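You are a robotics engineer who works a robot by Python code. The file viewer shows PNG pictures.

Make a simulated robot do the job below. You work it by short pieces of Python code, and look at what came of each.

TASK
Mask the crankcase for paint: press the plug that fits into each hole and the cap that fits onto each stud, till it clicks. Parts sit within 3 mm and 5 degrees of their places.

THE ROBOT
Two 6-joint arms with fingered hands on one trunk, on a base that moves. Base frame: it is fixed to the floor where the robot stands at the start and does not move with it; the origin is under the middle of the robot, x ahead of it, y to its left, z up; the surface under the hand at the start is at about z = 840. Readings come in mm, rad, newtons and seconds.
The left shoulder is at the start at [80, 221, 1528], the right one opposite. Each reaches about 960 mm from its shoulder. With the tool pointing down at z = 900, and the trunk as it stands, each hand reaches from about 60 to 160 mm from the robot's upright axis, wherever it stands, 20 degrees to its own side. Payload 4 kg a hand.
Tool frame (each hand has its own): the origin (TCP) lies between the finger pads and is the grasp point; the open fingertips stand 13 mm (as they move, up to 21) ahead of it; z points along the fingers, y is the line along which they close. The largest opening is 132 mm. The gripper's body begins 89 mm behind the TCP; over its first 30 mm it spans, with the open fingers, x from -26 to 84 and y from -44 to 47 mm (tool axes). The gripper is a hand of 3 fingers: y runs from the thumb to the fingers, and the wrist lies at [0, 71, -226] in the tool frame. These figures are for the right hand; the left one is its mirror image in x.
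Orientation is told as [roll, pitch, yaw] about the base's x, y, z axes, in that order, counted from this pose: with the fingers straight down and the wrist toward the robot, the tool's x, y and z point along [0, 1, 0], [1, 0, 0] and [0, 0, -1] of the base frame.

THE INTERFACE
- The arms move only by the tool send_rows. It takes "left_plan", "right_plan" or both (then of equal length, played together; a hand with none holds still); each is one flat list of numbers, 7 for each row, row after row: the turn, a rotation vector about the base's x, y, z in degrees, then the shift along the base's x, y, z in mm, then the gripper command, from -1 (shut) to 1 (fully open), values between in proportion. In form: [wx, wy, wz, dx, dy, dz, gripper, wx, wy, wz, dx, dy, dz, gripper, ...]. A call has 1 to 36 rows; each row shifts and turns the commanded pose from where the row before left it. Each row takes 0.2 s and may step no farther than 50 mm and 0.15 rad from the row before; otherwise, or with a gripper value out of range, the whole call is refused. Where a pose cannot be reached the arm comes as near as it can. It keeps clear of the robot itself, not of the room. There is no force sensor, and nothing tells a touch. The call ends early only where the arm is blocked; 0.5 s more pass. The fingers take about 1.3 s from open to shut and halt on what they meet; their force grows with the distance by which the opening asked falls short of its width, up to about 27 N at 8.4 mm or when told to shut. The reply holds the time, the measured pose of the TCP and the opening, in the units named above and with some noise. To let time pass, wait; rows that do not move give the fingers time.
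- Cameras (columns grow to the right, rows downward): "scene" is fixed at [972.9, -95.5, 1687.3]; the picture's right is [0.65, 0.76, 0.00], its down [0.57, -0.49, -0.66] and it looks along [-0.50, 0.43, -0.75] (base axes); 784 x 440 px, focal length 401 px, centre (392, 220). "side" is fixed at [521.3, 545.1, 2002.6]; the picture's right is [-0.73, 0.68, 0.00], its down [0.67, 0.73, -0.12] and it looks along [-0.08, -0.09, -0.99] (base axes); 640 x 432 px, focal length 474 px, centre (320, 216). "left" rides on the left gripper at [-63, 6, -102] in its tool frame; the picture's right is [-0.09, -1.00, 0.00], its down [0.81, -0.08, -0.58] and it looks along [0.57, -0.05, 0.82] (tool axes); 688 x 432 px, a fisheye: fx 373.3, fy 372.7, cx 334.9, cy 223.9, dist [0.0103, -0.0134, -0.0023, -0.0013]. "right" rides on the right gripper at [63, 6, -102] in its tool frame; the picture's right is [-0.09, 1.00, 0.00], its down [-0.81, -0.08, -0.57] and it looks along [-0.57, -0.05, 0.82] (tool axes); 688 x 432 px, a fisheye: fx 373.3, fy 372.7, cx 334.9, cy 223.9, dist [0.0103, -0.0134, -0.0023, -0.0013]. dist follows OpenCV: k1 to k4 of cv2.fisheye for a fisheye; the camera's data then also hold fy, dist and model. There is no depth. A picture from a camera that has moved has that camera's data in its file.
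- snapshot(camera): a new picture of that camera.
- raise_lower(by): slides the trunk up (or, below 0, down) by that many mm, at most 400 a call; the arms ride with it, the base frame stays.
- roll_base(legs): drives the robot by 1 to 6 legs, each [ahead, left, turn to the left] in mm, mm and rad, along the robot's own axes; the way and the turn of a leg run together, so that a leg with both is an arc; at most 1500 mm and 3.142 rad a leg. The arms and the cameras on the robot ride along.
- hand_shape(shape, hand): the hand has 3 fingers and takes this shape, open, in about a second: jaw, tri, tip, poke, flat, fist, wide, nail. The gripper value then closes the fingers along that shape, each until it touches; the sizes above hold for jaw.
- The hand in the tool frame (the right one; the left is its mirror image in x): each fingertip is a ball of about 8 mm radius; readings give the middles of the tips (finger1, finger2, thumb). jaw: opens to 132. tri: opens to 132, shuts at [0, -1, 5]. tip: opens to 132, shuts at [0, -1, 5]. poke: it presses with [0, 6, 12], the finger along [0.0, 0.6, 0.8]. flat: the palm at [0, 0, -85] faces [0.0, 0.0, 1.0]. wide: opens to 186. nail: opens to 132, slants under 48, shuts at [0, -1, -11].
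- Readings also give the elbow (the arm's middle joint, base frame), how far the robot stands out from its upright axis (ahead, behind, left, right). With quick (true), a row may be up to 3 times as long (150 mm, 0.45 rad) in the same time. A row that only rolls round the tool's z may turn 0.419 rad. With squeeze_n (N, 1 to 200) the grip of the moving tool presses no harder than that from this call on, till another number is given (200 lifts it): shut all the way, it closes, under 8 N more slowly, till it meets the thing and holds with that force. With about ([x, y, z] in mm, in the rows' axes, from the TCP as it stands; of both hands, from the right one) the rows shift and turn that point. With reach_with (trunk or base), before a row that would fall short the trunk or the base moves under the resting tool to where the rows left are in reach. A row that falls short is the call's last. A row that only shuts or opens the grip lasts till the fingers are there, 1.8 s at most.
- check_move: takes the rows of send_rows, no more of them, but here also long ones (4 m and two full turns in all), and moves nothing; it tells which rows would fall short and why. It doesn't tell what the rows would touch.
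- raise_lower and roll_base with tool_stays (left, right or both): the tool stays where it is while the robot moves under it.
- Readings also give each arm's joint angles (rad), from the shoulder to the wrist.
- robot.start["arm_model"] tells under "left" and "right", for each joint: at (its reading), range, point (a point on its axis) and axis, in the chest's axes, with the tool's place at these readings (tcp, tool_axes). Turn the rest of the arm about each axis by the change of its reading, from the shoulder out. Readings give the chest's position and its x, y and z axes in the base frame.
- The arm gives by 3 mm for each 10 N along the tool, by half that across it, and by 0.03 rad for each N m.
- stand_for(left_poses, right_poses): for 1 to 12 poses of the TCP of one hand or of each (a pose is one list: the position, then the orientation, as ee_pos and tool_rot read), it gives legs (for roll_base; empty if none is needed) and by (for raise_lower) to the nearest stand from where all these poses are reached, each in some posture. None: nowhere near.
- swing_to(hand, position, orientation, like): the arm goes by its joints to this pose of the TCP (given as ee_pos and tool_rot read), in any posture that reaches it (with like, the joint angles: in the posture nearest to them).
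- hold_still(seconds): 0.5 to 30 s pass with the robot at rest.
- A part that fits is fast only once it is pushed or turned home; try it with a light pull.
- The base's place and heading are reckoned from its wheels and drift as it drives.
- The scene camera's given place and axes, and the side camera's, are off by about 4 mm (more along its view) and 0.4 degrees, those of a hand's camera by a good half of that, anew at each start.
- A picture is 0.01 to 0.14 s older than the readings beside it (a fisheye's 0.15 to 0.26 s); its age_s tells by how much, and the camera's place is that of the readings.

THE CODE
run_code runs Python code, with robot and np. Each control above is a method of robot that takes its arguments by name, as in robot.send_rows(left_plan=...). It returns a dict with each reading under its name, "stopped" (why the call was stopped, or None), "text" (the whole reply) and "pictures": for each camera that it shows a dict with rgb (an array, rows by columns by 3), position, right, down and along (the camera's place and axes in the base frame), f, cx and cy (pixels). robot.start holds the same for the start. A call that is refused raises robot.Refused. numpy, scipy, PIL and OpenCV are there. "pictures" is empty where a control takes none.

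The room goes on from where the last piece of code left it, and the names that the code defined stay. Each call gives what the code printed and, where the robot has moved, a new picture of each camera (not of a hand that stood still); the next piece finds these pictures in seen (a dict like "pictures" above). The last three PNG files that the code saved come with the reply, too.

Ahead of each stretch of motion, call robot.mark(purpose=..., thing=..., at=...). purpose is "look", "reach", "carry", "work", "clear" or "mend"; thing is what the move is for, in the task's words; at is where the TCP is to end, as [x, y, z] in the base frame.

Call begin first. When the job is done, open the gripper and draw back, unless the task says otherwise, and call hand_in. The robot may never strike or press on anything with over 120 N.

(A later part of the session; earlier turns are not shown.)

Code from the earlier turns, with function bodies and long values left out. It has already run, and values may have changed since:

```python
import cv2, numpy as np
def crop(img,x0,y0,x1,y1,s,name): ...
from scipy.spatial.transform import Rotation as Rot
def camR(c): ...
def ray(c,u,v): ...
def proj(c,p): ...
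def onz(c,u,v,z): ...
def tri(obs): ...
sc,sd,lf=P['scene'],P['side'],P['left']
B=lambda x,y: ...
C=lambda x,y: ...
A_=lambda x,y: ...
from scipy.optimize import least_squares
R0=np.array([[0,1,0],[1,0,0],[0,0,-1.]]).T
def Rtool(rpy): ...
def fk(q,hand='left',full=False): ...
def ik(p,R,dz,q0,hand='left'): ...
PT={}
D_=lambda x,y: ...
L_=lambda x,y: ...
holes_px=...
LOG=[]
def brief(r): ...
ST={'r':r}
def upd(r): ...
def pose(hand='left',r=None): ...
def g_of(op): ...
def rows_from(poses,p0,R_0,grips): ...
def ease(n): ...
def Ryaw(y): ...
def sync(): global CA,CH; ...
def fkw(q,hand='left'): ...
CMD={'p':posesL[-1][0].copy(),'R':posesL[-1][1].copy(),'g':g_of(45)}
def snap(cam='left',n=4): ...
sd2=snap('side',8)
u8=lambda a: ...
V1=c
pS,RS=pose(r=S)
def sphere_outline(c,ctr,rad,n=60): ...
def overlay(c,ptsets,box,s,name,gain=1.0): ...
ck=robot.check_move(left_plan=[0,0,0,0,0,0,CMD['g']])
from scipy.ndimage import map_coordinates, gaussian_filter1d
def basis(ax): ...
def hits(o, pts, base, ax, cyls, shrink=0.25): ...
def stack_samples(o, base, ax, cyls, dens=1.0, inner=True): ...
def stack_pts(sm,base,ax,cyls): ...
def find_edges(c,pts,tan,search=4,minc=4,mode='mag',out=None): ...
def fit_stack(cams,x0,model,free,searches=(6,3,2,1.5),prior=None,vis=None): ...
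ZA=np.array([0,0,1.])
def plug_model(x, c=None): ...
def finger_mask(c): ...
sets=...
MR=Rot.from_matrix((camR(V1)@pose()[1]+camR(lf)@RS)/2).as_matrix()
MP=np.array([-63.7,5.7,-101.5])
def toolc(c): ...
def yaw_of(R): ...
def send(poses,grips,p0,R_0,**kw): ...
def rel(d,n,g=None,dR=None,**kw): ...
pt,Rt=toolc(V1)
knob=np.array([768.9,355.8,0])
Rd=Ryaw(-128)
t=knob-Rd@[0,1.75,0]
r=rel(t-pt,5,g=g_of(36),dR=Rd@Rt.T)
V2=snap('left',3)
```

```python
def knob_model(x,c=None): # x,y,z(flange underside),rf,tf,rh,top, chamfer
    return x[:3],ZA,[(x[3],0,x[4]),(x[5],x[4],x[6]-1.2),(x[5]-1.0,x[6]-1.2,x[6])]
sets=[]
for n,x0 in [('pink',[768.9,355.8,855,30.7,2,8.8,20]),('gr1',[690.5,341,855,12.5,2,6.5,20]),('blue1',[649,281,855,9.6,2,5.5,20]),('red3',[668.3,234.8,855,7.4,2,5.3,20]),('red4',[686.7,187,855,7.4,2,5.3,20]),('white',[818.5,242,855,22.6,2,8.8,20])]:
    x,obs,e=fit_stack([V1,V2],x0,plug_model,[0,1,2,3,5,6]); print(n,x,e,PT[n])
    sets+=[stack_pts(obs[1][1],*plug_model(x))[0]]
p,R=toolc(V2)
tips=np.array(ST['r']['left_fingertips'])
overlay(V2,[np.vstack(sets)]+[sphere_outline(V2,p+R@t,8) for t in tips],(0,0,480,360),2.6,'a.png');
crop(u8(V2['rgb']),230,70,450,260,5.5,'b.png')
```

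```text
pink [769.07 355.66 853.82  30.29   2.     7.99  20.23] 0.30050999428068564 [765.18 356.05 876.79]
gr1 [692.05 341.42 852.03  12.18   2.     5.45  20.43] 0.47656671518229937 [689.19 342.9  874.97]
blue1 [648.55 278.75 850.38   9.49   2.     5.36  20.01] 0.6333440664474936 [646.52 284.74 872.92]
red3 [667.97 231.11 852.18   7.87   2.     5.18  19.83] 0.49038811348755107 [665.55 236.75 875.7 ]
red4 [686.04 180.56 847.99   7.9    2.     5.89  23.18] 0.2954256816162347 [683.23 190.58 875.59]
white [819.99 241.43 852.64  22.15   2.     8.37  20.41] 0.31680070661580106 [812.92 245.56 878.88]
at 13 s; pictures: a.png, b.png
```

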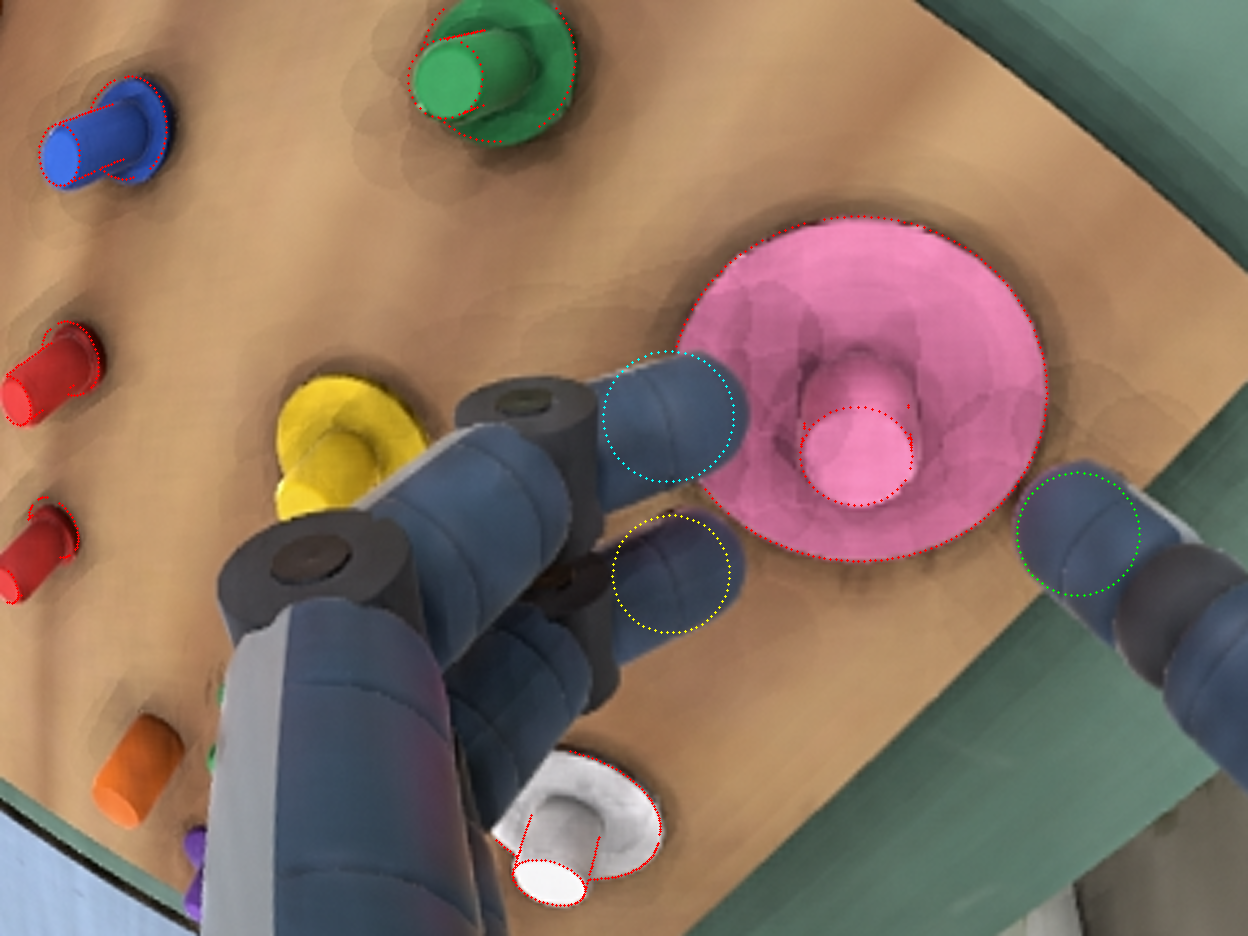

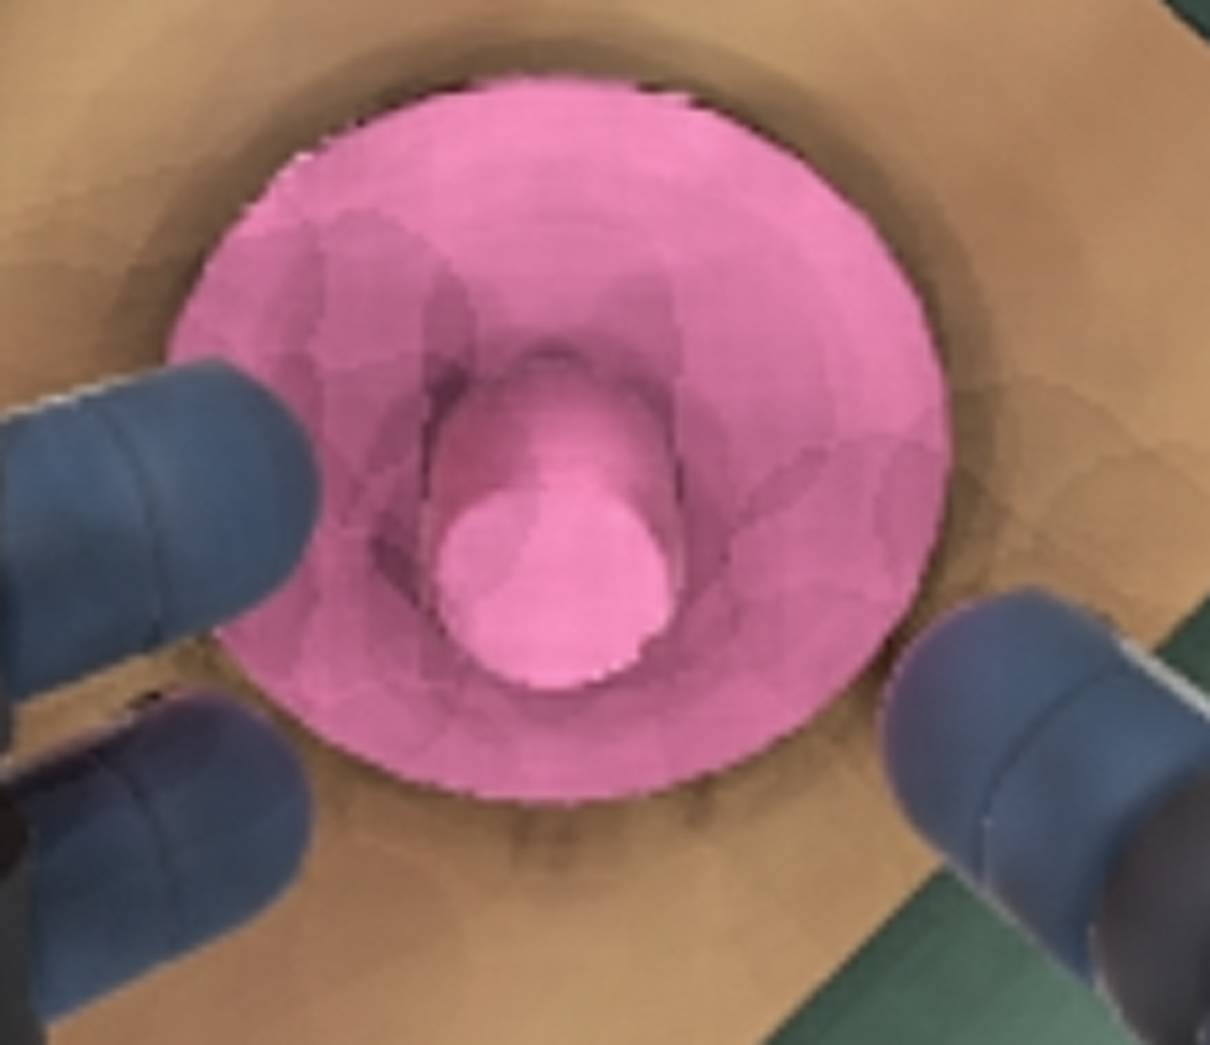

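```python
pt,Rt=toolc(V2)
knob=np.array([769.0,355.7,0]); t=knob-Rd@[0,1.0,0]; t[2]=871
r=rel(t-pt,4); brief(r)
V3=snap('left',2); V3['mask']=finger_mask(V3); print(toolc(V3)[0],yaw_of(toolc(V3)[1]),t)
x,obs,e=fit_stack([V3],[769,355.7,853.8,30.3,2,8.3,20.2],plug_model,[0,1,2]); print(x,e)
p,R=toolc(V3); loc=R.T@(x[:3]-p); print('in tool',loc)
if abs(loc[0])<2 and abs(loc[1]-1)<2.5:
    r=upd(robot.send_rows(left_plan=[0,0,0,0,0,0,-1])); CMD['g']=-1; brief(r)
    V4=snap('left',3); V4['mask']=finger_mask(V4)
    x,obs,e=fit_stack([V4],x,plug_model,[0,1,2]); print(x,e)
    p,R=toolc(V4); print(p,yaw_of(R),'in tool',R.T@(x[:3]-p))
    overlay(V4,[stack_pts(obs[0][1],*plug_model(x))[0]]+[sphere_outline(V4,p+R@t,8) for t in np.array(r['left_fingertips'])],(200,90,460,320),4.5,'a.png');
```

```text
t 14.6 stopped None L [770.5, 357.2, 876.5] [0.005, 0.0, -2.23] open 37.0 tips [[-11.4, 26.1, 4.6], [12.1, 24.6, 5.4], [-0.3, -27.2, 3.8]]
[770.07 355.54 875.14] [   0.31    0.   -128.11] [769.62 356.49 871.  ]
[769.52 355.43 854.69  30.3    2.     8.3   20.2 ] 0.3378312733029632
in tool [-0.47  0.43 20.45]
t 15.7 stopped None L [770.2, 356.0, 875.6] [0.007, -0.003, -2.235] open 27.8 tips [[-12.0, 18.2, 5.5], [12.1, 20.4, 5.0], [-0.4, -26.0, 4.7]]
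[770.32 357.08 855.13  30.3    2.     8.3   20.2 ] 0.29904203251218536
[771.01 355.76 875.98] [   0.44   -0.13 -127.95] in tool [-1.51 -0.66 20.83]
at 16 s; pictures: scene, left, side, a.png
```

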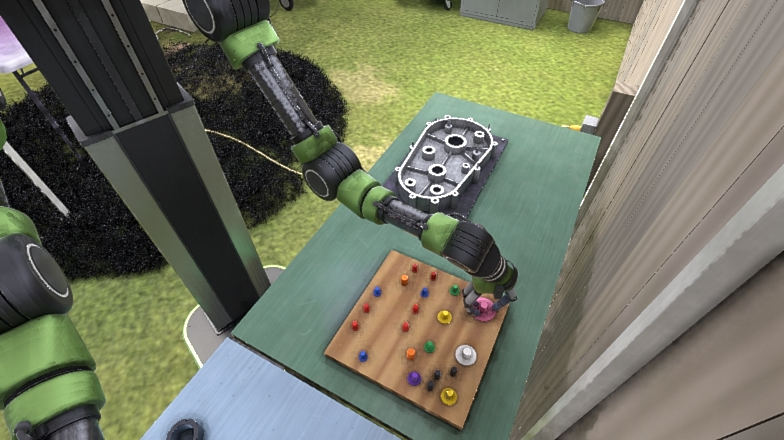

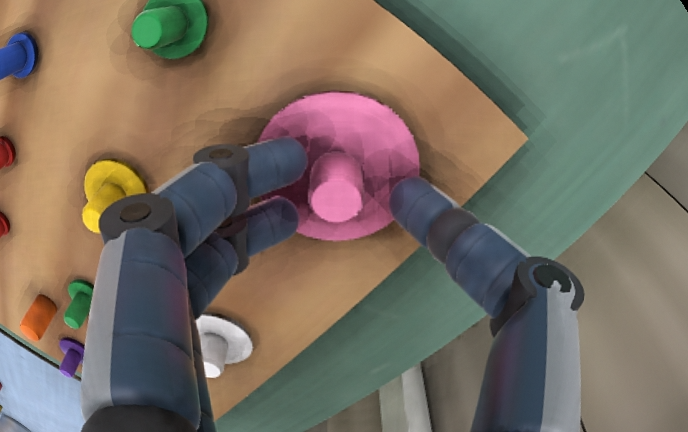

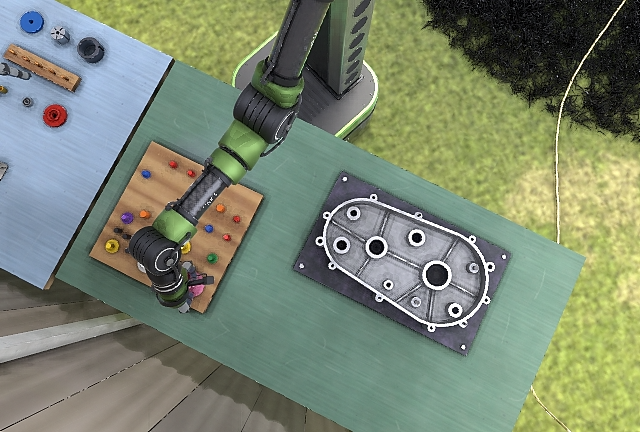

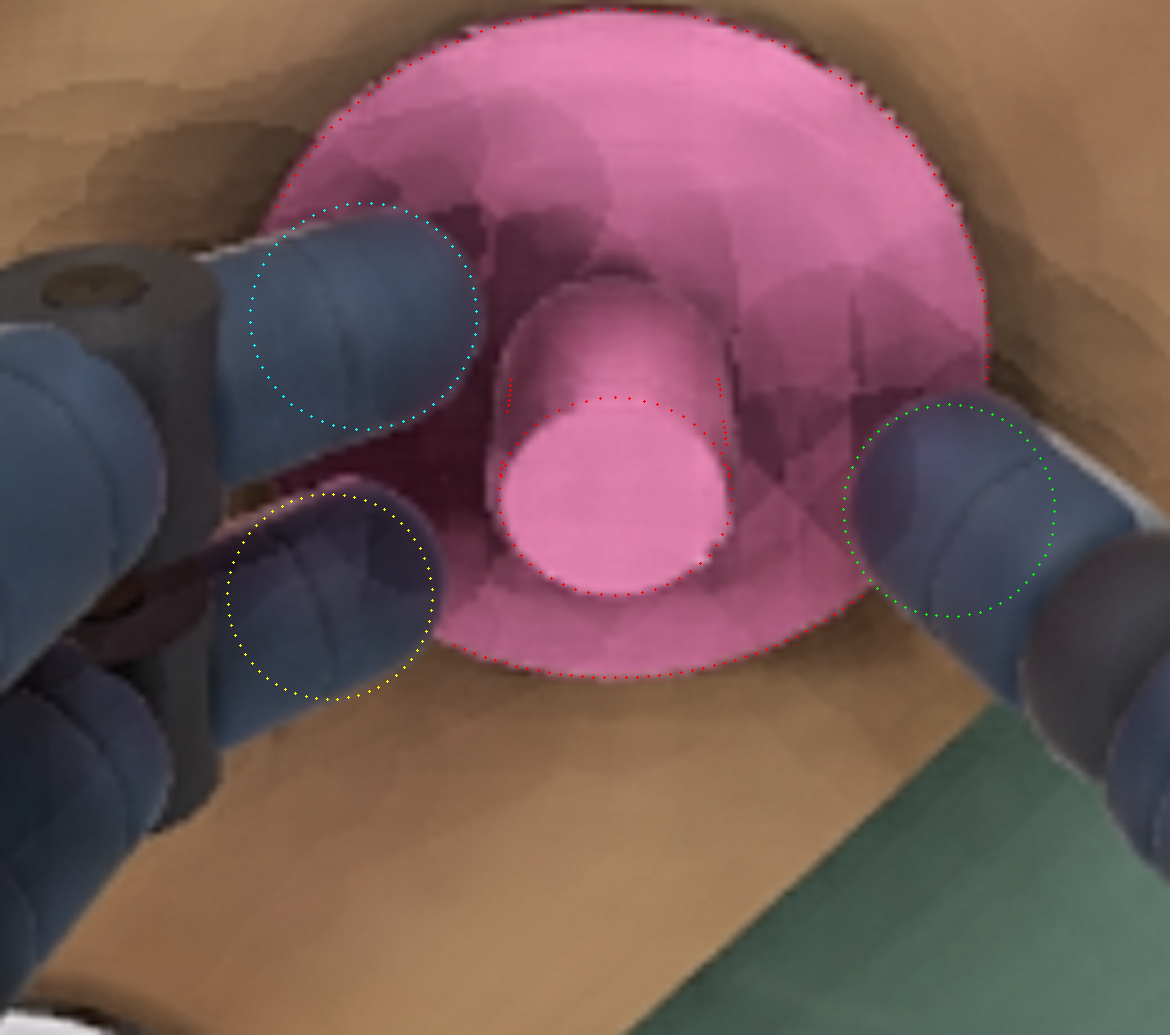

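```python
def ray_tool(c,u,v):
    p,R=toolc(c); o,d=ray(c,u,v); return R.T@(o-p),R.T@d
o,d=ray_tool(V2,524/2.6-.3,402/2.6-.3); print('DIP',o+d*(-21-o[0])/d[0])
o,d=ray_tool(V2,310/2.6-.3,558/2.6-.3); print('PIP',o+d*(-23-o[0])/d[0])
V3['rd']=(np.array([770.5,357.2,876.5]),Rtool([0.005,0.0,-2.23]))
V4['rd']=(np.array([770.2,356.0,875.6]),Rtool([0.007,-0.003,-2.235]))
V2['rd']=(np.array([770.2,358.8,896.2]),Rtool([0.003,0.002,-2.231]))
V1['rd']=(np.array([762.7,351.9,948.2]),Rtool([-0.003,-0.004,-2.233]))
for V_ in (V1,V2,V3,V4):
    p,R=toolc(V_); print(p-V_['rd'][0],R.T@(p-V_['rd'][0]),np.degrees(Rot.from_matrix(R@V_['rd'][1].T).as_rotvec()),V_['age_s'])
def recam(c,p,R):
    d=dict(c); d['position']=p+R@MP; M=MR@R.T; d['right'],d['down'],d['along']=M; return d
for n,x0,vs in [('pink',[768.9,355.8,855,30.7,2,8.3,20],(V1,V2,V3)),('gr1',[690.5,341,855,12.5,2,6,20],(V1,V2,V3,V4)),('blue1',[649,281,855,9.6,2,5.5,20],(V1,V2,V3,V4)),('white',[818.5,242,855,22.6,2,8.3,20],(V1,V2))]:
    for nm,cs in (('cam',vs),('rd',[recam(v,*v['rd']) for v in vs])):
        x,obs,e=fit_stack(cs,x0,plug_model,[0,1,2,3,5,6]); print(n,nm,x,round(e,2))
sc3=snap('scene',6); crop(u8(sc3['rgb']),440,260,540,340,11,'a.png')
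```

```text
DIP [-21.    37.95 -12.5 ]
PIP [-23.    45.56 -45.74]
[-1.03 -0.79 -0.82] [-0.33  1.25  0.83] [-0.03 -0.08 -0.03] 0.199
[-0.82 -1.02 -0.25] [-0.02  1.31  0.25] [-0.25  0.    0.01] 0.194
[-0.43 -1.66 -1.36] [0.68 1.57 1.36] [-0.01 -0.02 -0.34] 0.179
[ 0.81 -0.24  0.38] [ 0.79 -0.31 -0.37] [ 0.01 -0.05  0.11] 0.198
pink cam [767.69 356.57 858.42  29.41   2.     7.8   19.9 ] 0.47
pink rd [769.15 357.1  857.27  29.94   2.     8.09  20.22] 0.4
gr1 cam [692.   342.24 854.16  12.19   2.     5.85  19.92] 0.48
gr1 rd [692.22 343.92 858.07  12.35   2.     5.33  19.04] 0.47
blue1 cam [650.05 282.06 855.86   9.24   2.     5.9   18.32] 0.51
blue1 rd [651.52 284.23 859.25   9.02   2.     6.    17.19] 0.43
white cam [820.   241.42 852.63  22.15   2.     8.37  20.41] 0.32
white rd [823.41 238.96 848.87  22.68   2.     8.48  20.88] 0.28
at 16 s; pictures: a.png
```

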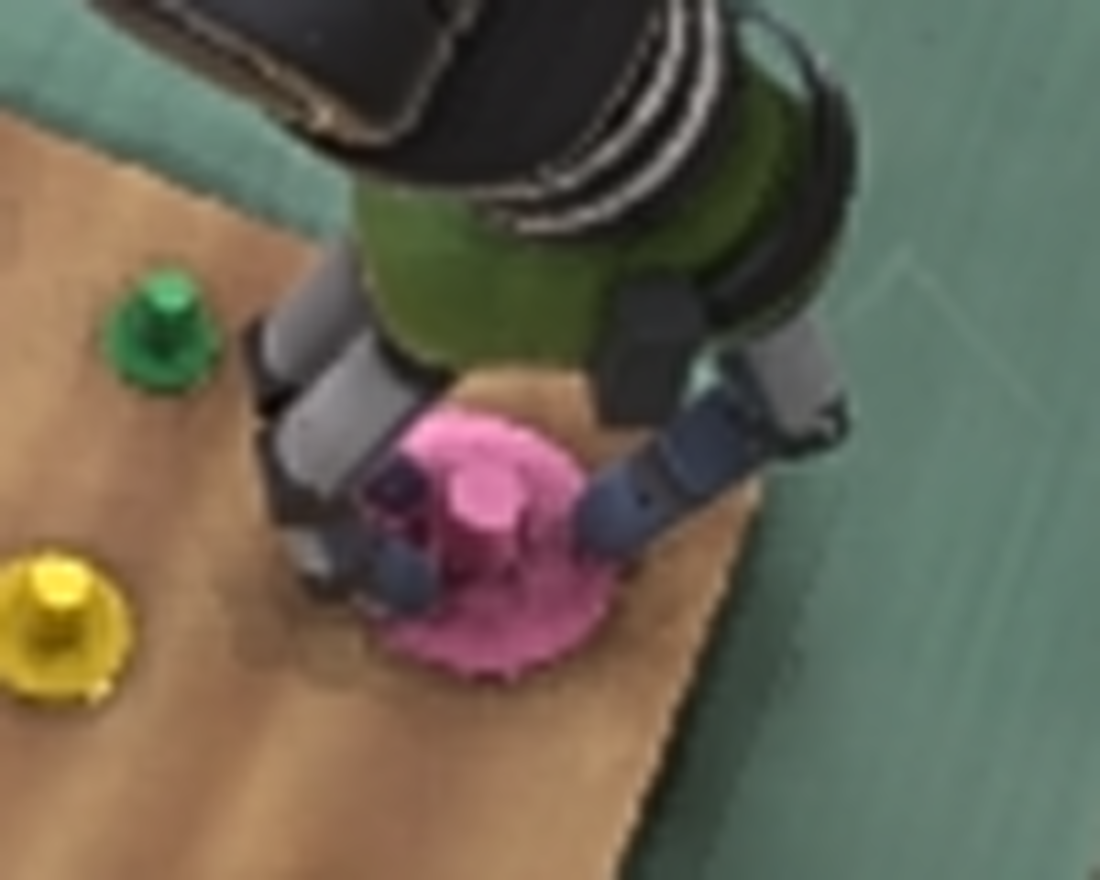

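```python
def look(n=2):
    c=snap('left',n); c['mask']=finger_mask(c); c['rd']=pose(); c['tips']=np.array(ST['r']['left_fingertips']); c['rs']=None
    VIEWS.append(c); return c
VIEWS=[V1,V2,V3,V4]
robot.mark(purpose="mend",thing="pink plug",at=[770,357,878])
CMD['g']=g_of(34)
r=rel([0,0,7],2); brief(r)
V5=look()
r=upd(robot.send_rows(left_plan=[0,0,0,0,0,0,-1])); CMD['g']=-1; brief(r)
V6=look(3)
for V_ in (V5,V6):
    x,obs,e=fit_stack([V_],[769.5,355.7,857,30.3,2,8.3,20.2],plug_model,[0,1,2]); print(x,e)
    p,R=toolc(V_); print(p,yaw_of(R),'in tool',R.T@(x[:3]-p))
overlay(V6,[stack_pts(obs[0][1],*plug_model(x))[0]]+[sphere_outline(V6,p+R@t,8) for t in np.array(r['left_fingertips'])],(200,70,460,300),4.5,'a.png');
```

```text
t 16.7 stopped None L [771.1, 357.8, 879.7] [0.003, 0.002, -2.231] open 35.0 tips [[-12.4, 27.1, 4.5], [11.9, 26.6, 5.7], [-0.4, -26.0, 4.7]]
t 18.4 stopped None L [771.4, 358.0, 879.8] [0.003, 0.002, -2.231] open 7.6 tips [[-11.9, 13.4, 5.3], [11.5, 8.6, 3.8], [0.3, -11.7, 3.5]]
[770.17 355.29 855.8   30.3    2.     8.3   20.2 ] 0.3428433141101834
[770.58 355.87 878.62] [   0.28    0.03 -127.93] in tool [-0.08  0.72 22.82]
[770.74 355.69 855.83  30.3    2.     8.3   20.2 ] 0.395561651743486
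[770.92 356.1  878.73] [   0.29    0.05 -127.92] in tool [-0.01  0.45 22.9 ]
at 18 s; pictures: scene, left, side, a.png
```

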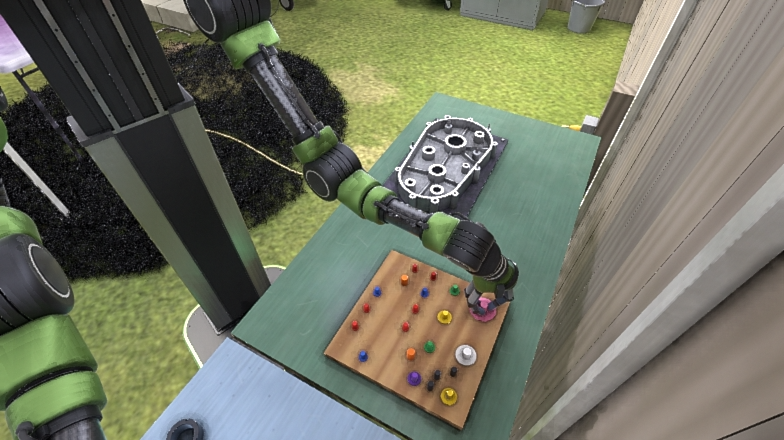

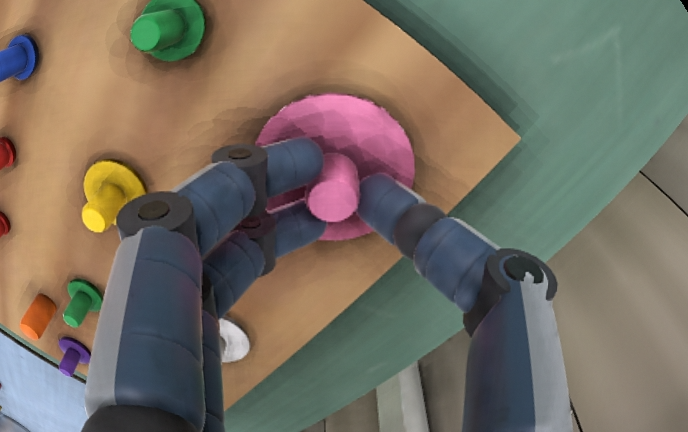

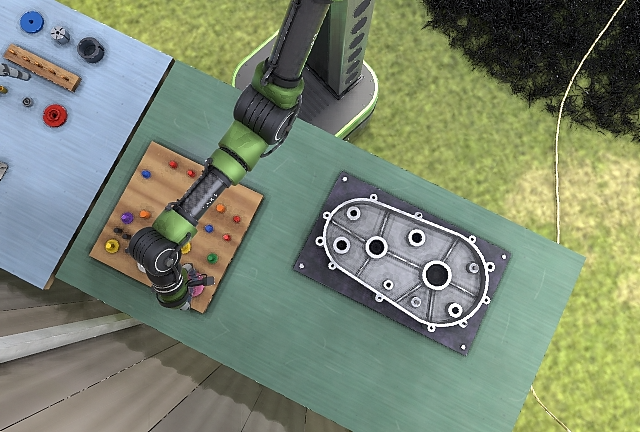

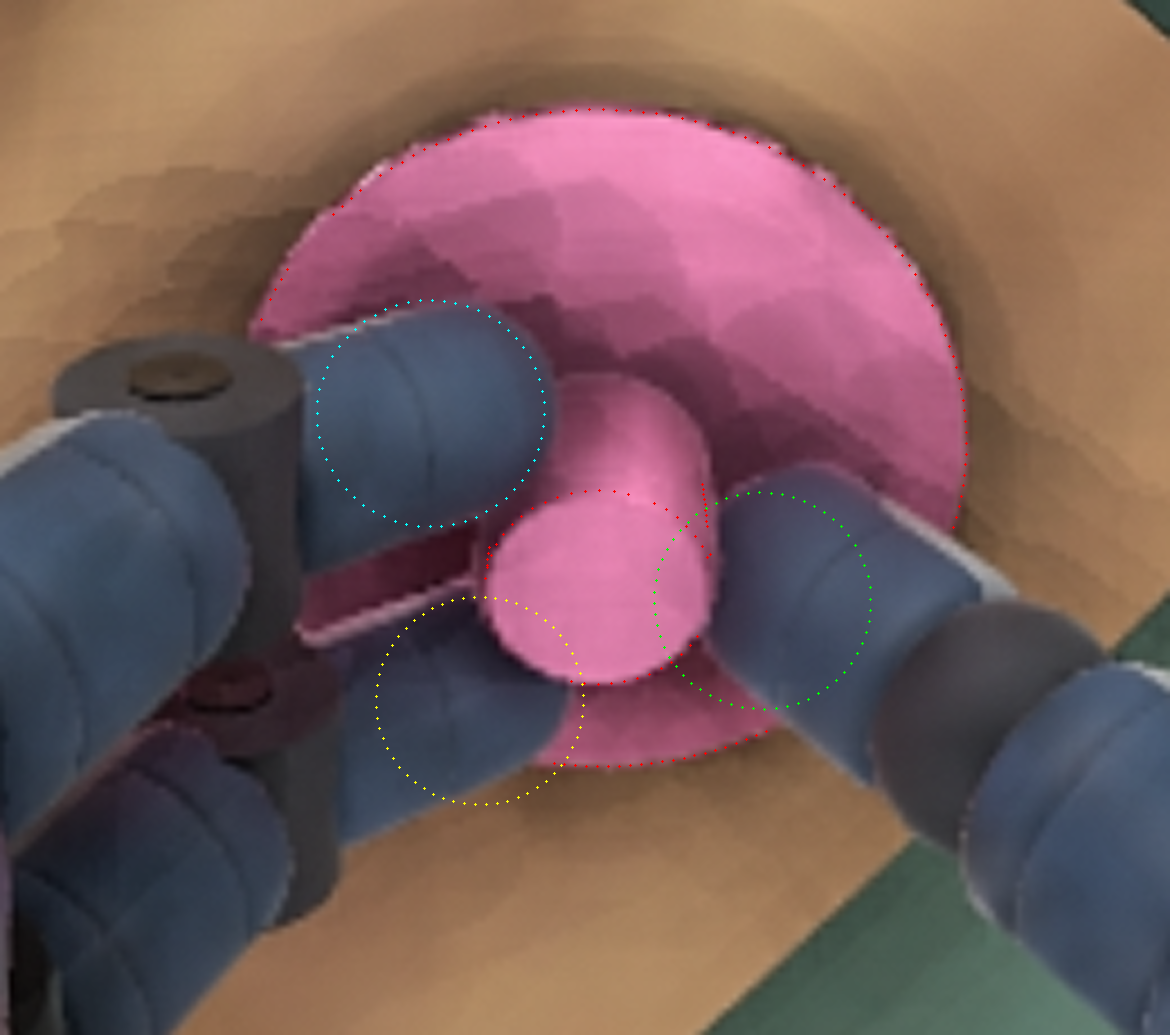

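```python
def path(p0,p1,zc,up=25,down=0,vmax=42,acc=11,v0=7,vend=6):
    # rounded path: straight up 'up' mm, over at height about zc, straight down 'down' mm
    p0=np.array(p0,float);p1=np.array(p1,float)
    a=p0+[0,0,up]; b=p1+[0,0,down]
    t=np.linspace(0,1,400)[:,None]
    L=np.linalg.norm((b-a)[:2])
    h=t**3*(10-15*t+6*t*t)
    z=np.where(t<0.5,a[2]+(zc-a[2])*(1-(1-np.clip(t/0.42,0,1))**2),b[2]+(zc-b[2])*(1-(1-np.clip((1-t)/0.42,0,1))**2))
    mid=np.hstack([a[:2]+(b-a)[:2]*h,z])
    pts=np.vstack([np.linspace(p0,a,20),mid,np.linspace(b,p1,20)]); hh=np.r_[np.zeros(20),h[:,0],np.ones(20)]
    s=np.r_[0,np.cumsum(np.linalg.norm(np.diff(pts,axis=0),axis=1)+1e-9)]
    for n in range(1,60):
        k=np.arange(n); v=np.minimum(np.minimum(v0+acc*k*np.minimum(1,0.45+0.15*k),vend+acc*k[::-1]*np.minimum(1,0.45+0.15*k[::-1])),vmax)
        if v.sum()>=s[-1]: break
    sk=np.cumsum(v)*s[-1]/v.sum()
    return np.stack([np.interp(sk,s,pts[:,i]) for i in range(3)],1),np.interp(sk,s,hh)
def travel(p1,yaw1,zc,up=25,down=0,g=None,start=None,gfrac=(0.2,0.8),pre=None,dry=False,R1=None,**kw):
    p0,R_0=start or pose()
    R1=Ryaw(yaw1) if R1 is None else R1
    w=Rot.from_matrix(R1@R_0.T).as_rotvec()
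    vm=42
    while True:
        pts,h=path(p0,p1,zc,up,down,vmax=vm,**kw)
        if np.linalg.norm(w)*np.max(np.diff(np.r_[0,h]))<0.14: break
        vm-=3
    g0=CMD['g']; g=g0 if g is None else g
    poses=[(p,Rot.from_rotvec(w*hi).as_matrix()@R_0) for p,hi in zip(pts,h)]
    gr=[g0+(g-g0)*np.clip((hi-gfrac[0])/(gfrac[1]-gfrac[0]),0,1) for hi in h]
    LP=rows_from(poses,p0,R_0,gr)
    ck=robot.check_move(left_plan=LP)['text']
    if dry or not ck.startswith('every'):
        print(ck); print(pts); 
        if not dry: raise RuntimeError('not in reach')
        return
    return send(poses,gr,p0,R_0)
robot.mark(purpose="carry",thing="pink plug",at=[327,733,912])
r=travel([327,733,972],-67,985,up=28); brief(r)
V7=look(3)
print(toolc(V7)[0],yaw_of(toolc(V7)[1]))
crop(u8(V7['rgb']),120,0,600,330,2.6,'a.png')
```

```text
t 23.6 stopped None L [326.8, 731.7, 970.5] [-0.002, 0.002, -1.172] open 8.1 tips [[-11.4, 14.5, 4.8], [12.3, 6.4, 3.7], [-0.1, -9.2, 2.5]]
[324.63 731.9  968.66] [ -0.13   0.09 -67.2 ]
at 24 s; pictures: scene, left, side, a.png
```

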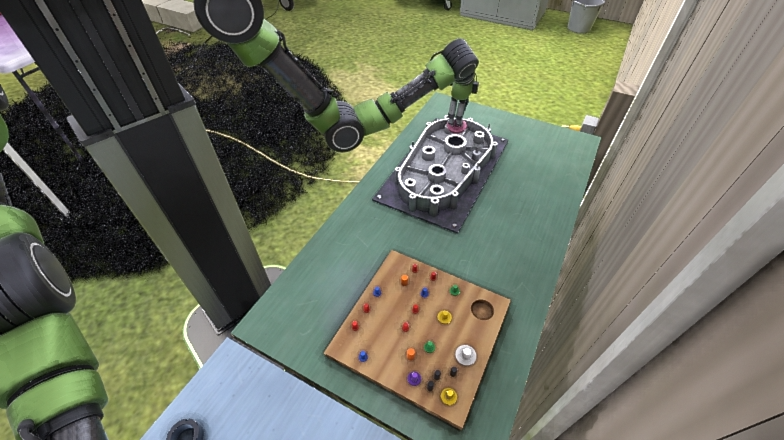

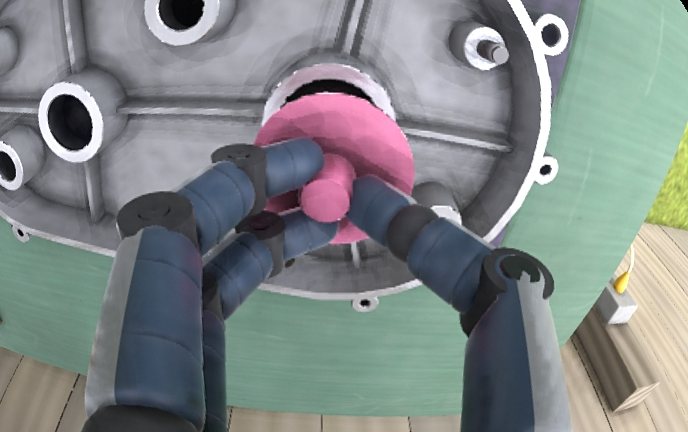

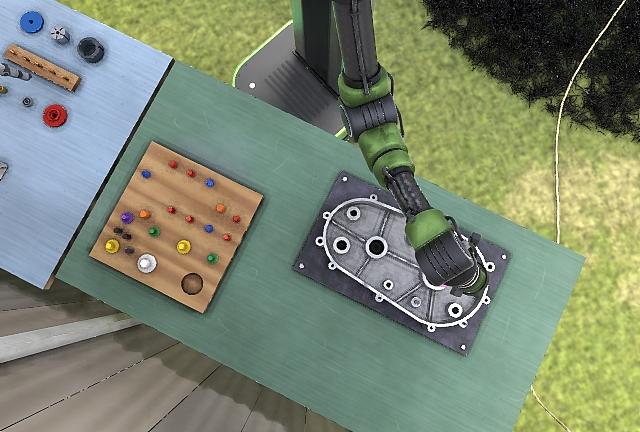

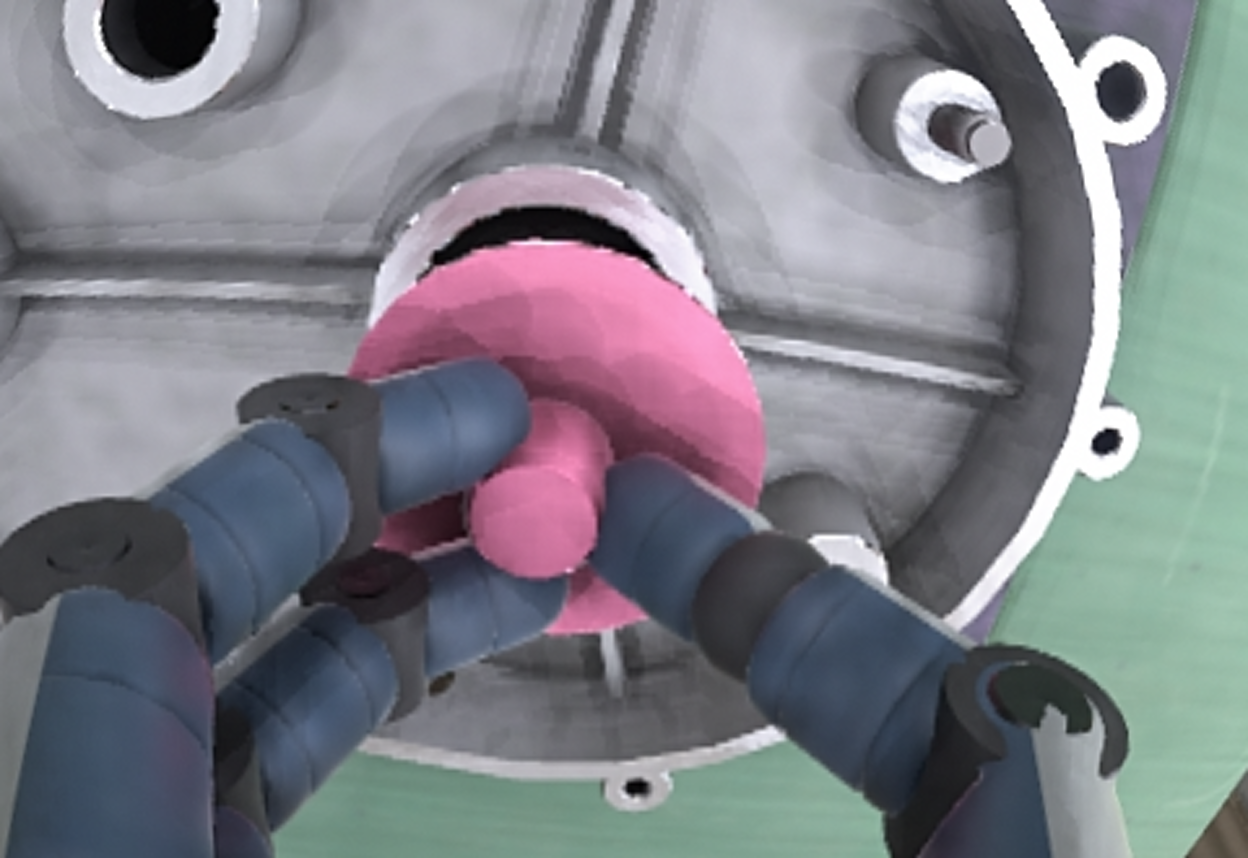

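```python
def tcam(c): # the camera in a frame where the tool stands at 0 with axes (x,-y,-z)... z up
    return recam(c,np.zeros(3),np.diag([1.,-1,-1]))
FL=np.diag([1.,-1,-1])
def held_model(x,c=None): # x,y,z(flange underside), rf,tf,rh,top, ax, ay
    return x[:3],np.array([x[7],x[8],1.]),[(x[3],0,x[4]),(x[5],x[4],x[6])]
def fmask(c):
    im=cv2.GaussianBlur(c['rgb'].astype(np.float32),(0,0),0.8); r_,g_,b_=im[...,0],im[...,1],im[...,2]
    m=((b_>r_+14)&(b_<170)&(b_-g_<50)&(g_-b_<5))
    m=cv2.morphologyEx(m.astype(np.uint8),cv2.MORPH_OPEN,np.ones((5,5),np.uint8))
    return cv2.dilate(m,np.ones((7,7),np.uint8))
for V_ in (V2,V5,V6,V7):
    t=tcam(V_); t['mask']=fmask(V_)
    for tf in (1,3):
        x0=[-2,0,-18 if V_ is not V2 else -36,29,tf,7.8,19,0,-0.1 if V_ is V7 else 0]
        x,obs,e=fit_stack([t],x0,held_model,[0,1,2,6,7,8]); print(x,np.degrees(x[7:]),round(e,2))
overlay(t,[stack_pts(obs[0][1],*held_model(x))[0]],(230,70,440,260),6,'a.png');
sc3=snap('scene',6); crop(u8(sc3['rgb']),425,85,495,160,14,'b.png')
```

```text
[ -1.52  -1.82 -35.55  29.     1.     7.8   18.08   0.01   0.02] [0.83 0.97] 0.2
[ -1.31  -1.87 -37.41  29.     3.     7.8   18.98   0.04   0.01] [2.08 0.85] 0.21
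[ -3.16  -1.03 -15.95  29.     1.     7.8   18.4    0.01   0.01] [0.58 0.72] 0.25
[ -2.96  -1.06 -17.62  29.     3.     7.8   19.17   0.04   0.01] [2.15 0.58] 0.25
[ -3.33  -0.96 -15.46  29.     1.     7.8   18.05   0.02   0.01] [0.97 0.81] 0.24
[ -3.14  -0.99 -17.15  29.     3.     7.8   18.88   0.04   0.01] [2.25 0.75] 0.28
[ -3.51  -1.47 -14.9   29.     1.     7.8   20.86  -0.06  -0.07] [-3.2  -4.03] 0.27
[ -3.35  -1.41 -16.35  29.     3.     7.8   20.85  -0.03  -0.07] [-1.59 -4.22] 0.22
at 24 s; pictures: a.png, b.png
```

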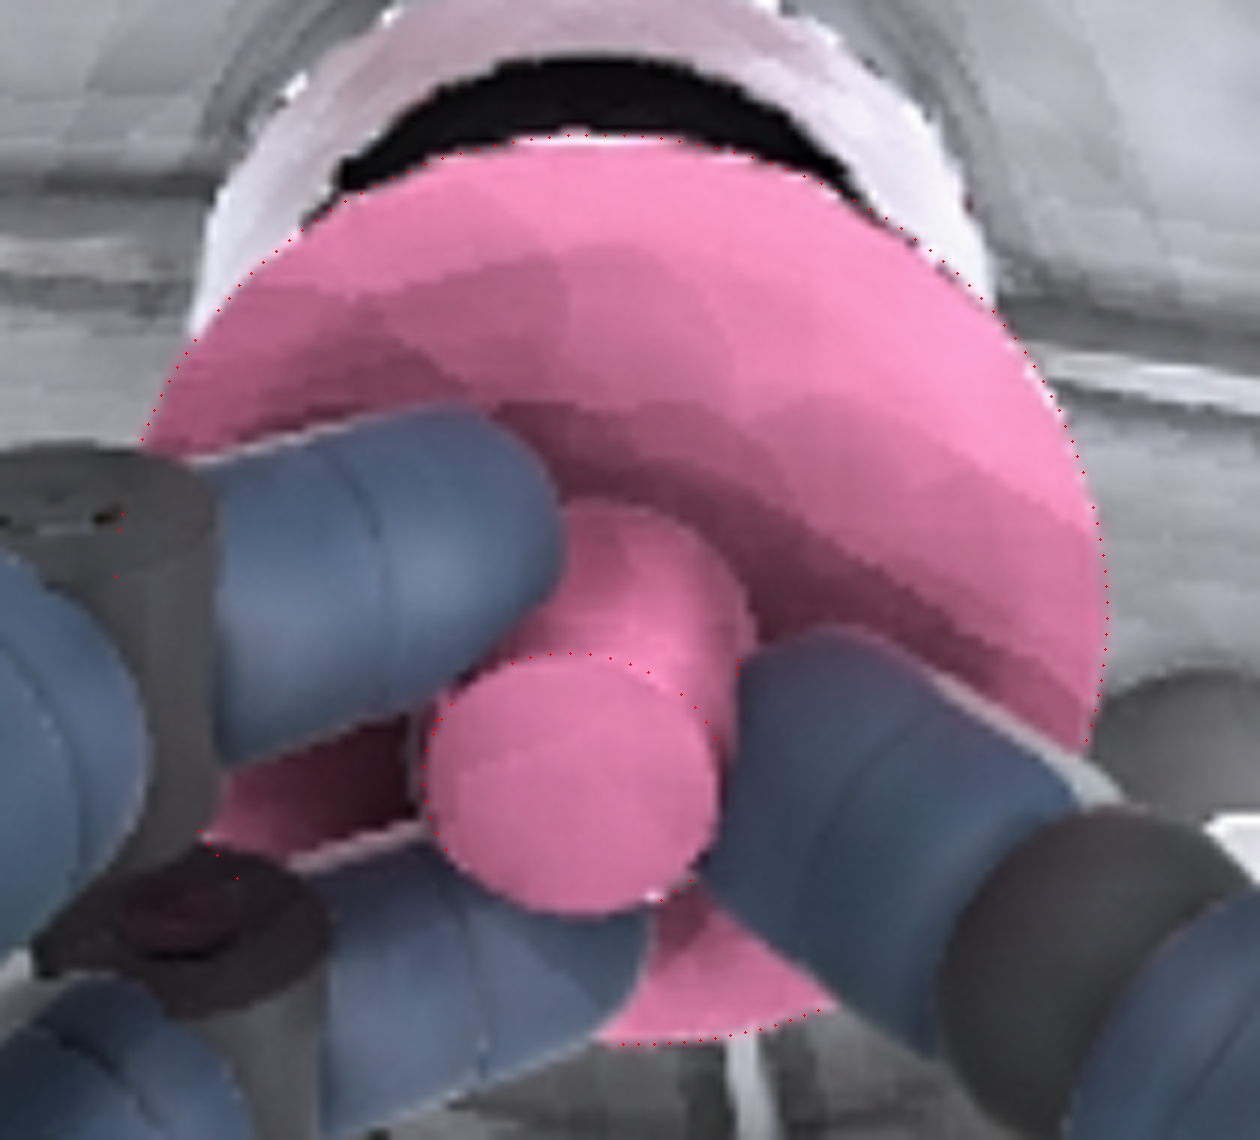

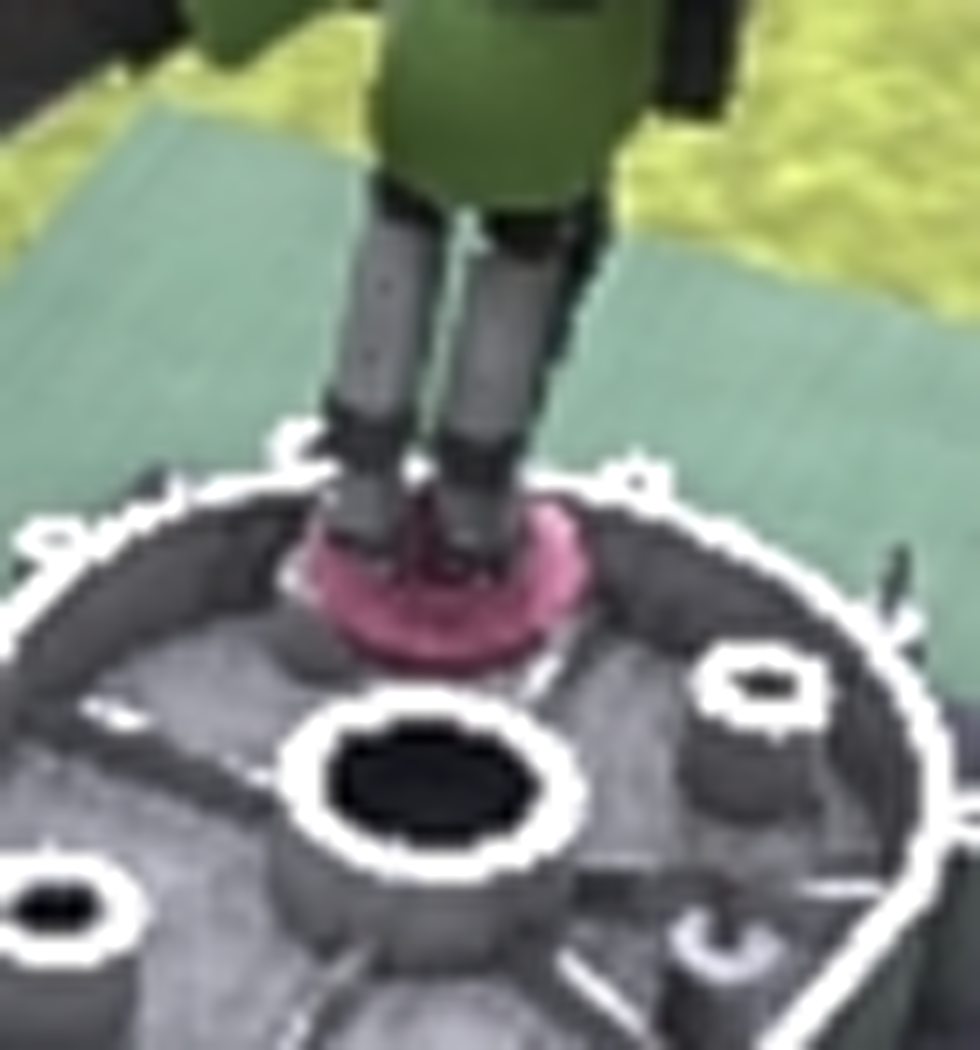

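```python
E_=lambda x,y:(290+(x+.5)/5-.5,165+(y+.5)/5-.5)
side_px={'Hpink':(735,551),'Hwhite':(434,411),'Hy1':(634,363),'Hy2':(258,401),'Hg1':(826,726),'Hg2':(318,241),'Hb_in':(493,599),
'L1':(1001,509),'L2':(982,677),'L3':(707,815),'L4':(212,503),'L5':(150,380),'L6':(184,252),'L7':(418,162),'L8':(911,371),'Sa':(867,793),'Sb':(446,665),'Sc':(643,252),'Sd':(920,514),'Se':(630,685)}
RAD={'Hpink':(26,35),'Hwhite':(18,26.5),'Hy1':(12,20),'Hy2':(12,20),'Hg1':(8,16.5),'Hg2':(8,16.5),'Hb_in':(6,12),'L1':(5.5,11.5),'L5':(5.5,11.5),'Sd':(0,11),'Se':(0,11)}
for n in side_px: RAD.setdefault(n,(0,9) if n[0]=='S' else (4,9))
F={}
for n,uv in side_px.items():
    z=897 if (n[0]=='L' or n in('Sa','Sb','Sc')) else (888 if n[0]=='H' else 883)
    F[n]=onz(sd2,*E_(*uv),z)
def circ(ctr,r,th): return np.array(ctr)+r*np.stack([np.cos(th),np.sin(th),0*th],1)
def ring_fit(c,n,ctr,searches,free_r=True,use_in=True,rad=None,minc=10):
    ri,ro=rad or RAD[n]; x=np.array([ctr[0],ctr[1],ri,ro],float); z=ctr[2]
    rim=n[0]=='L' or n in('Sa','Sb','Sc')
    scale=np.linalg.norm(proj(c,ctr)-proj(c,np.array(ctr)+np.array(c['right'])))
    for se in searches:
        obs=[]
        for j in (2,3):
            if x[j]<=0.5 or (j==2 and not use_in): continue
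            N=int(np.clip(2*np.pi*x[j]*scale,16,120)); th=np.linspace(0,2*np.pi,N,endpoint=False)
            if j==3 and rim: th=th[np.cos(th-OUT[n])>-0.25]
            if j==3 and n[0]=='S':
                v=np.array(ctr)-c['position']; 
                if np.hypot(v[0],v[1])/abs(v[2])>0.2: th=th[np.cos(th-np.arctan2(v[1],v[0]))<0.6]
            pts=circ([x[0],x[1],z],x[j],th); tan=np.stack([-np.sin(th),np.cos(th),0*th],1)
            # normal direction: outward or inward in the picture
            uv=proj(c,pts); t=proj(c,pts+.05*tan)-uv; sg=np.sign((np.stack([t[:,1],-t[:,0]],1)*(uv-proj(c,[x[0],x[1],z]))).sum(1).mean())
            m,nr,ok,mk=find_edges(c,pts,tan*sg,se,minc=minc,mode='up' if j==2 else 'down')
            obs.append((j,th[ok],m[ok],nr[ok],len(th)))
        if sum(len(o[1]) for o in obs)<8: return None
        def f(y):
            return np.concatenate([((proj(c,circ([y[0],y[1],z],y[j],th))-m)*nr).sum(1) for j,th,m,nr,_ in obs if len(th)]+[(y[2:]-[ri,ro])*(0.3 if free_r else 30)])
        res=least_squares(f,x,loss='cauchy',f_scale=0.35 if se<3 else 1); x=res.x
    rr=res.fun[:-2]; good=np.abs(rr)<0.7
    Nn=np.vstack([o[3] for o in obs])[good]
    frac=good.sum()/sum(o[4] for o in obs)
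    return dict(x=x,uv=proj(c,[x[0],x[1],z]),N=Nn.T@Nn/max(1,len(Nn)),frac=frac,rms=np.sqrt(np.mean(rr[good]**2)) if good.any() else 9,pts=np.vstack([o[2] for o in obs]),ng=good.sum())
c1,c2=F['Hpink'],F['Hwhite']
OUT={}
for n in F:
    a=(c2-c1)[:2]; L=np.linalg.norm(a); a/=L; t=np.clip((F[n]-c1)[:2]@a,10,L+35); v=(F[n]-c1)[:2]-t*a; OUT[n]=np.arctan2(v[1],v[0])
sets=[]
OB={}
for n in F:
    o=ring_fit(sd2,n,F[n],(1.5,1,1)); 
    print(n,o['x'],round(o['frac'],2),round(o['rms'],2)); F[n][:2]=o['x'][:2]; OB[('sd',n)]=o; sets.append(o['pts'])
overlay(sd2,[np.vstack(sets)],(305,185,505,340),6,'a.png');
overlay(V7,[np.vstack([circ(F[n]+[2,1,4],r,np.linspace(0,6.28,40)) for n in F for r in RAD[n]])],(0,0,688,432),1.8,'b.png');
```

```text
Hpink [324.16 732.01  25.95  34.2 ] 1.0 0.13
Hwhite [382.81 589.31  17.82  25.92] 1.0 0.09
Hy1 [297.88 637.51  11.94  19.88] 1.0 0.11
Hy2 [439.87 530.21  11.82  19.78] 1.0 0.09
Hg1 [349.67 818.62   7.8   16.15] 1.0 0.13
Hg2 [367.51 494.14   7.62  16.08] 1.0 0.13
Hb_in [422.8  671.65   5.08  10.89] 1.0 0.1
L1 [222.07 800.39   4.82  11.35] 1.0 0.08
L2 [282.54 848.22   3.12   8.91] 1.0 0.07
L3 [418.97 807.46   3.01   8.95] 1.0 0.11
L4 [488.6  550.63   3.31   9.24] 1.0 0.09
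L5 [471.   489.49   5.02  10.85] 1.0 0.06
L6 [418.34 456.12   3.39   9.34] 1.0 0.09
L7 [308.54 499.32   3.28   8.74] 1.0 0.07
L8 [207.35 727.07   3.06   8.96] 1.0 0.07
Traceback (most recent call last):
  File "code22", line 46, in <module>
    print(n,o['x'],round(o['frac'],2),round(o['rms'],2)); F[n][:2]=o['x'][:2]; OB[('sd',n)]=o; sets.append(o['pts'])
            ~^^^^^
TypeError: 'NoneType' object is not subscriptable
at 24 s; pictures: none, as the robot has not moved
```

```python
RAD.update({'Hpink':(26,34),'Hwhite':(18,26),'Hy1':(12,20),'Hy2':(12,20),'Hg1':(8,16),'Hg2':(8,16),'Hb_in':(5,11),'L1':(5,11),'L5':(5,11)})
for n in ('L2','L3','L4','L6','L7','L8'): RAD[n]=(3.2,9)
for n in ('Sd','Se'):
    o=ring_fit(sd2,n,F[n],(1.5,1,1))
    if o: print(n,o['x'],o['frac']); F[n][:2]=o['x'][:2]; OB[('sd',n)]=o
for n in ('Sa','Sb','Sc'): OB[('sd',n)]=dict(uv=np.array(E_(*side_px[n])),N=np.eye(2)*0.1,frac=.5,ng=5)
for n in ('Sd','Se'): OB.setdefault(('sd',n),dict(uv=np.array(E_(*side_px[n])),N=np.eye(2)*0.1,frac=.5,ng=5))
CV={'sd':dict(c=sd2,sig=(4,.4),hand=False),'sc':dict(c=dict(sc,rgb=sc['rgb'].astype(np.float32)),sig=(4,.4),hand=False),'lf':dict(c=dict(lf,rgb=lf['rgb'].astype(np.float32)),sig=(3,.3),hand=True)}
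CV['lf']['c']['mask']=finger_mask(CV['lf']['c'])
for n,(a,d,l) in holes_px.items():
    for key,uv in (('sc',A_(*a)),('lf',L_(*l) if l else None)):
        if uv is None: continue
        c=CV[key]['c']; o=ring_fit(c,n,onz(c,*uv,F[n][2]),(2,1.2,1) if key=='lf' else (1.2,1,1))
        if o and o['frac']>0.55 and np.linalg.norm(o['uv']-uv)<1.5: OB[(key,n)]=o; print(key,n,o['x'],round(o['frac'],2),round(o['rms'],2))
overlay(V7,[np.vstack([circ(F[n]+[2,1,4],r,np.linspace(0,6.28,40)) for n in F for r in RAD[n]])],(0,0,688,432),1.8,'b.png');
```

```text
Sd [247.7  780.03   0.    11.51] 1.0
Se [402.5  744.21   0.    11.38] 1.0
sc Hpink [323.73 733.86  24.06  35.36] 1.0 0.11
sc Hwhite [382.93 591.66  16.    26.92] 1.0 0.12
sc Hy1 [299.34 637.77   9.76  20.73] 1.0 0.1
sc Hy2 [440.76 531.95  10.3   20.39] 1.0 0.11
sc Hg1 [349.69 819.12   6.31  16.81] 1.0 0.16
sc Hg2 [369.21 495.33   6.17  16.5 ] 1.0 0.11
sc Hb_in [424.61 671.76   4.17  11.75] 1.0 0.12
sc L1 [224.55 798.3    4.32  11.98] 1.0 0.15
lf L1 [222.22 799.75   5.24  11.37] 0.98 0.18
sc L2 [283.7  846.33   2.5    9.36] 1.0 0.11
sc L3 [419.64 807.62   2.84  10.01] 1.0 0.09
sc L4 [489.72 552.12   3.04  10.15] 1.0 0.13
sc L5 [473.06 490.9    3.95  11.69] 1.0 0.1
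sc L6 [420.35 456.55   2.96  10.01] 1.0 0.13
sc L7 [311.51 499.47   2.91   9.67] 1.0 0.06
sc L8 [209.92 725.47   2.78   9.74] 0.96 0.04
lf L8 [208.25 725.92   3.49   8.79] 1.0 0.19
sc Sb [461.23 677.74   0.     9.23] 1.0 0.07
lf Sc [262.72 600.94  -0.     9.23] 1.0 0.03
sc Sd [248.87 779.1    0.    11.84] 1.0 0.09
sc Se [402.77 746.04  -0.    11.83] 1.0 0.1
at 24 s; pictures: b.png
```

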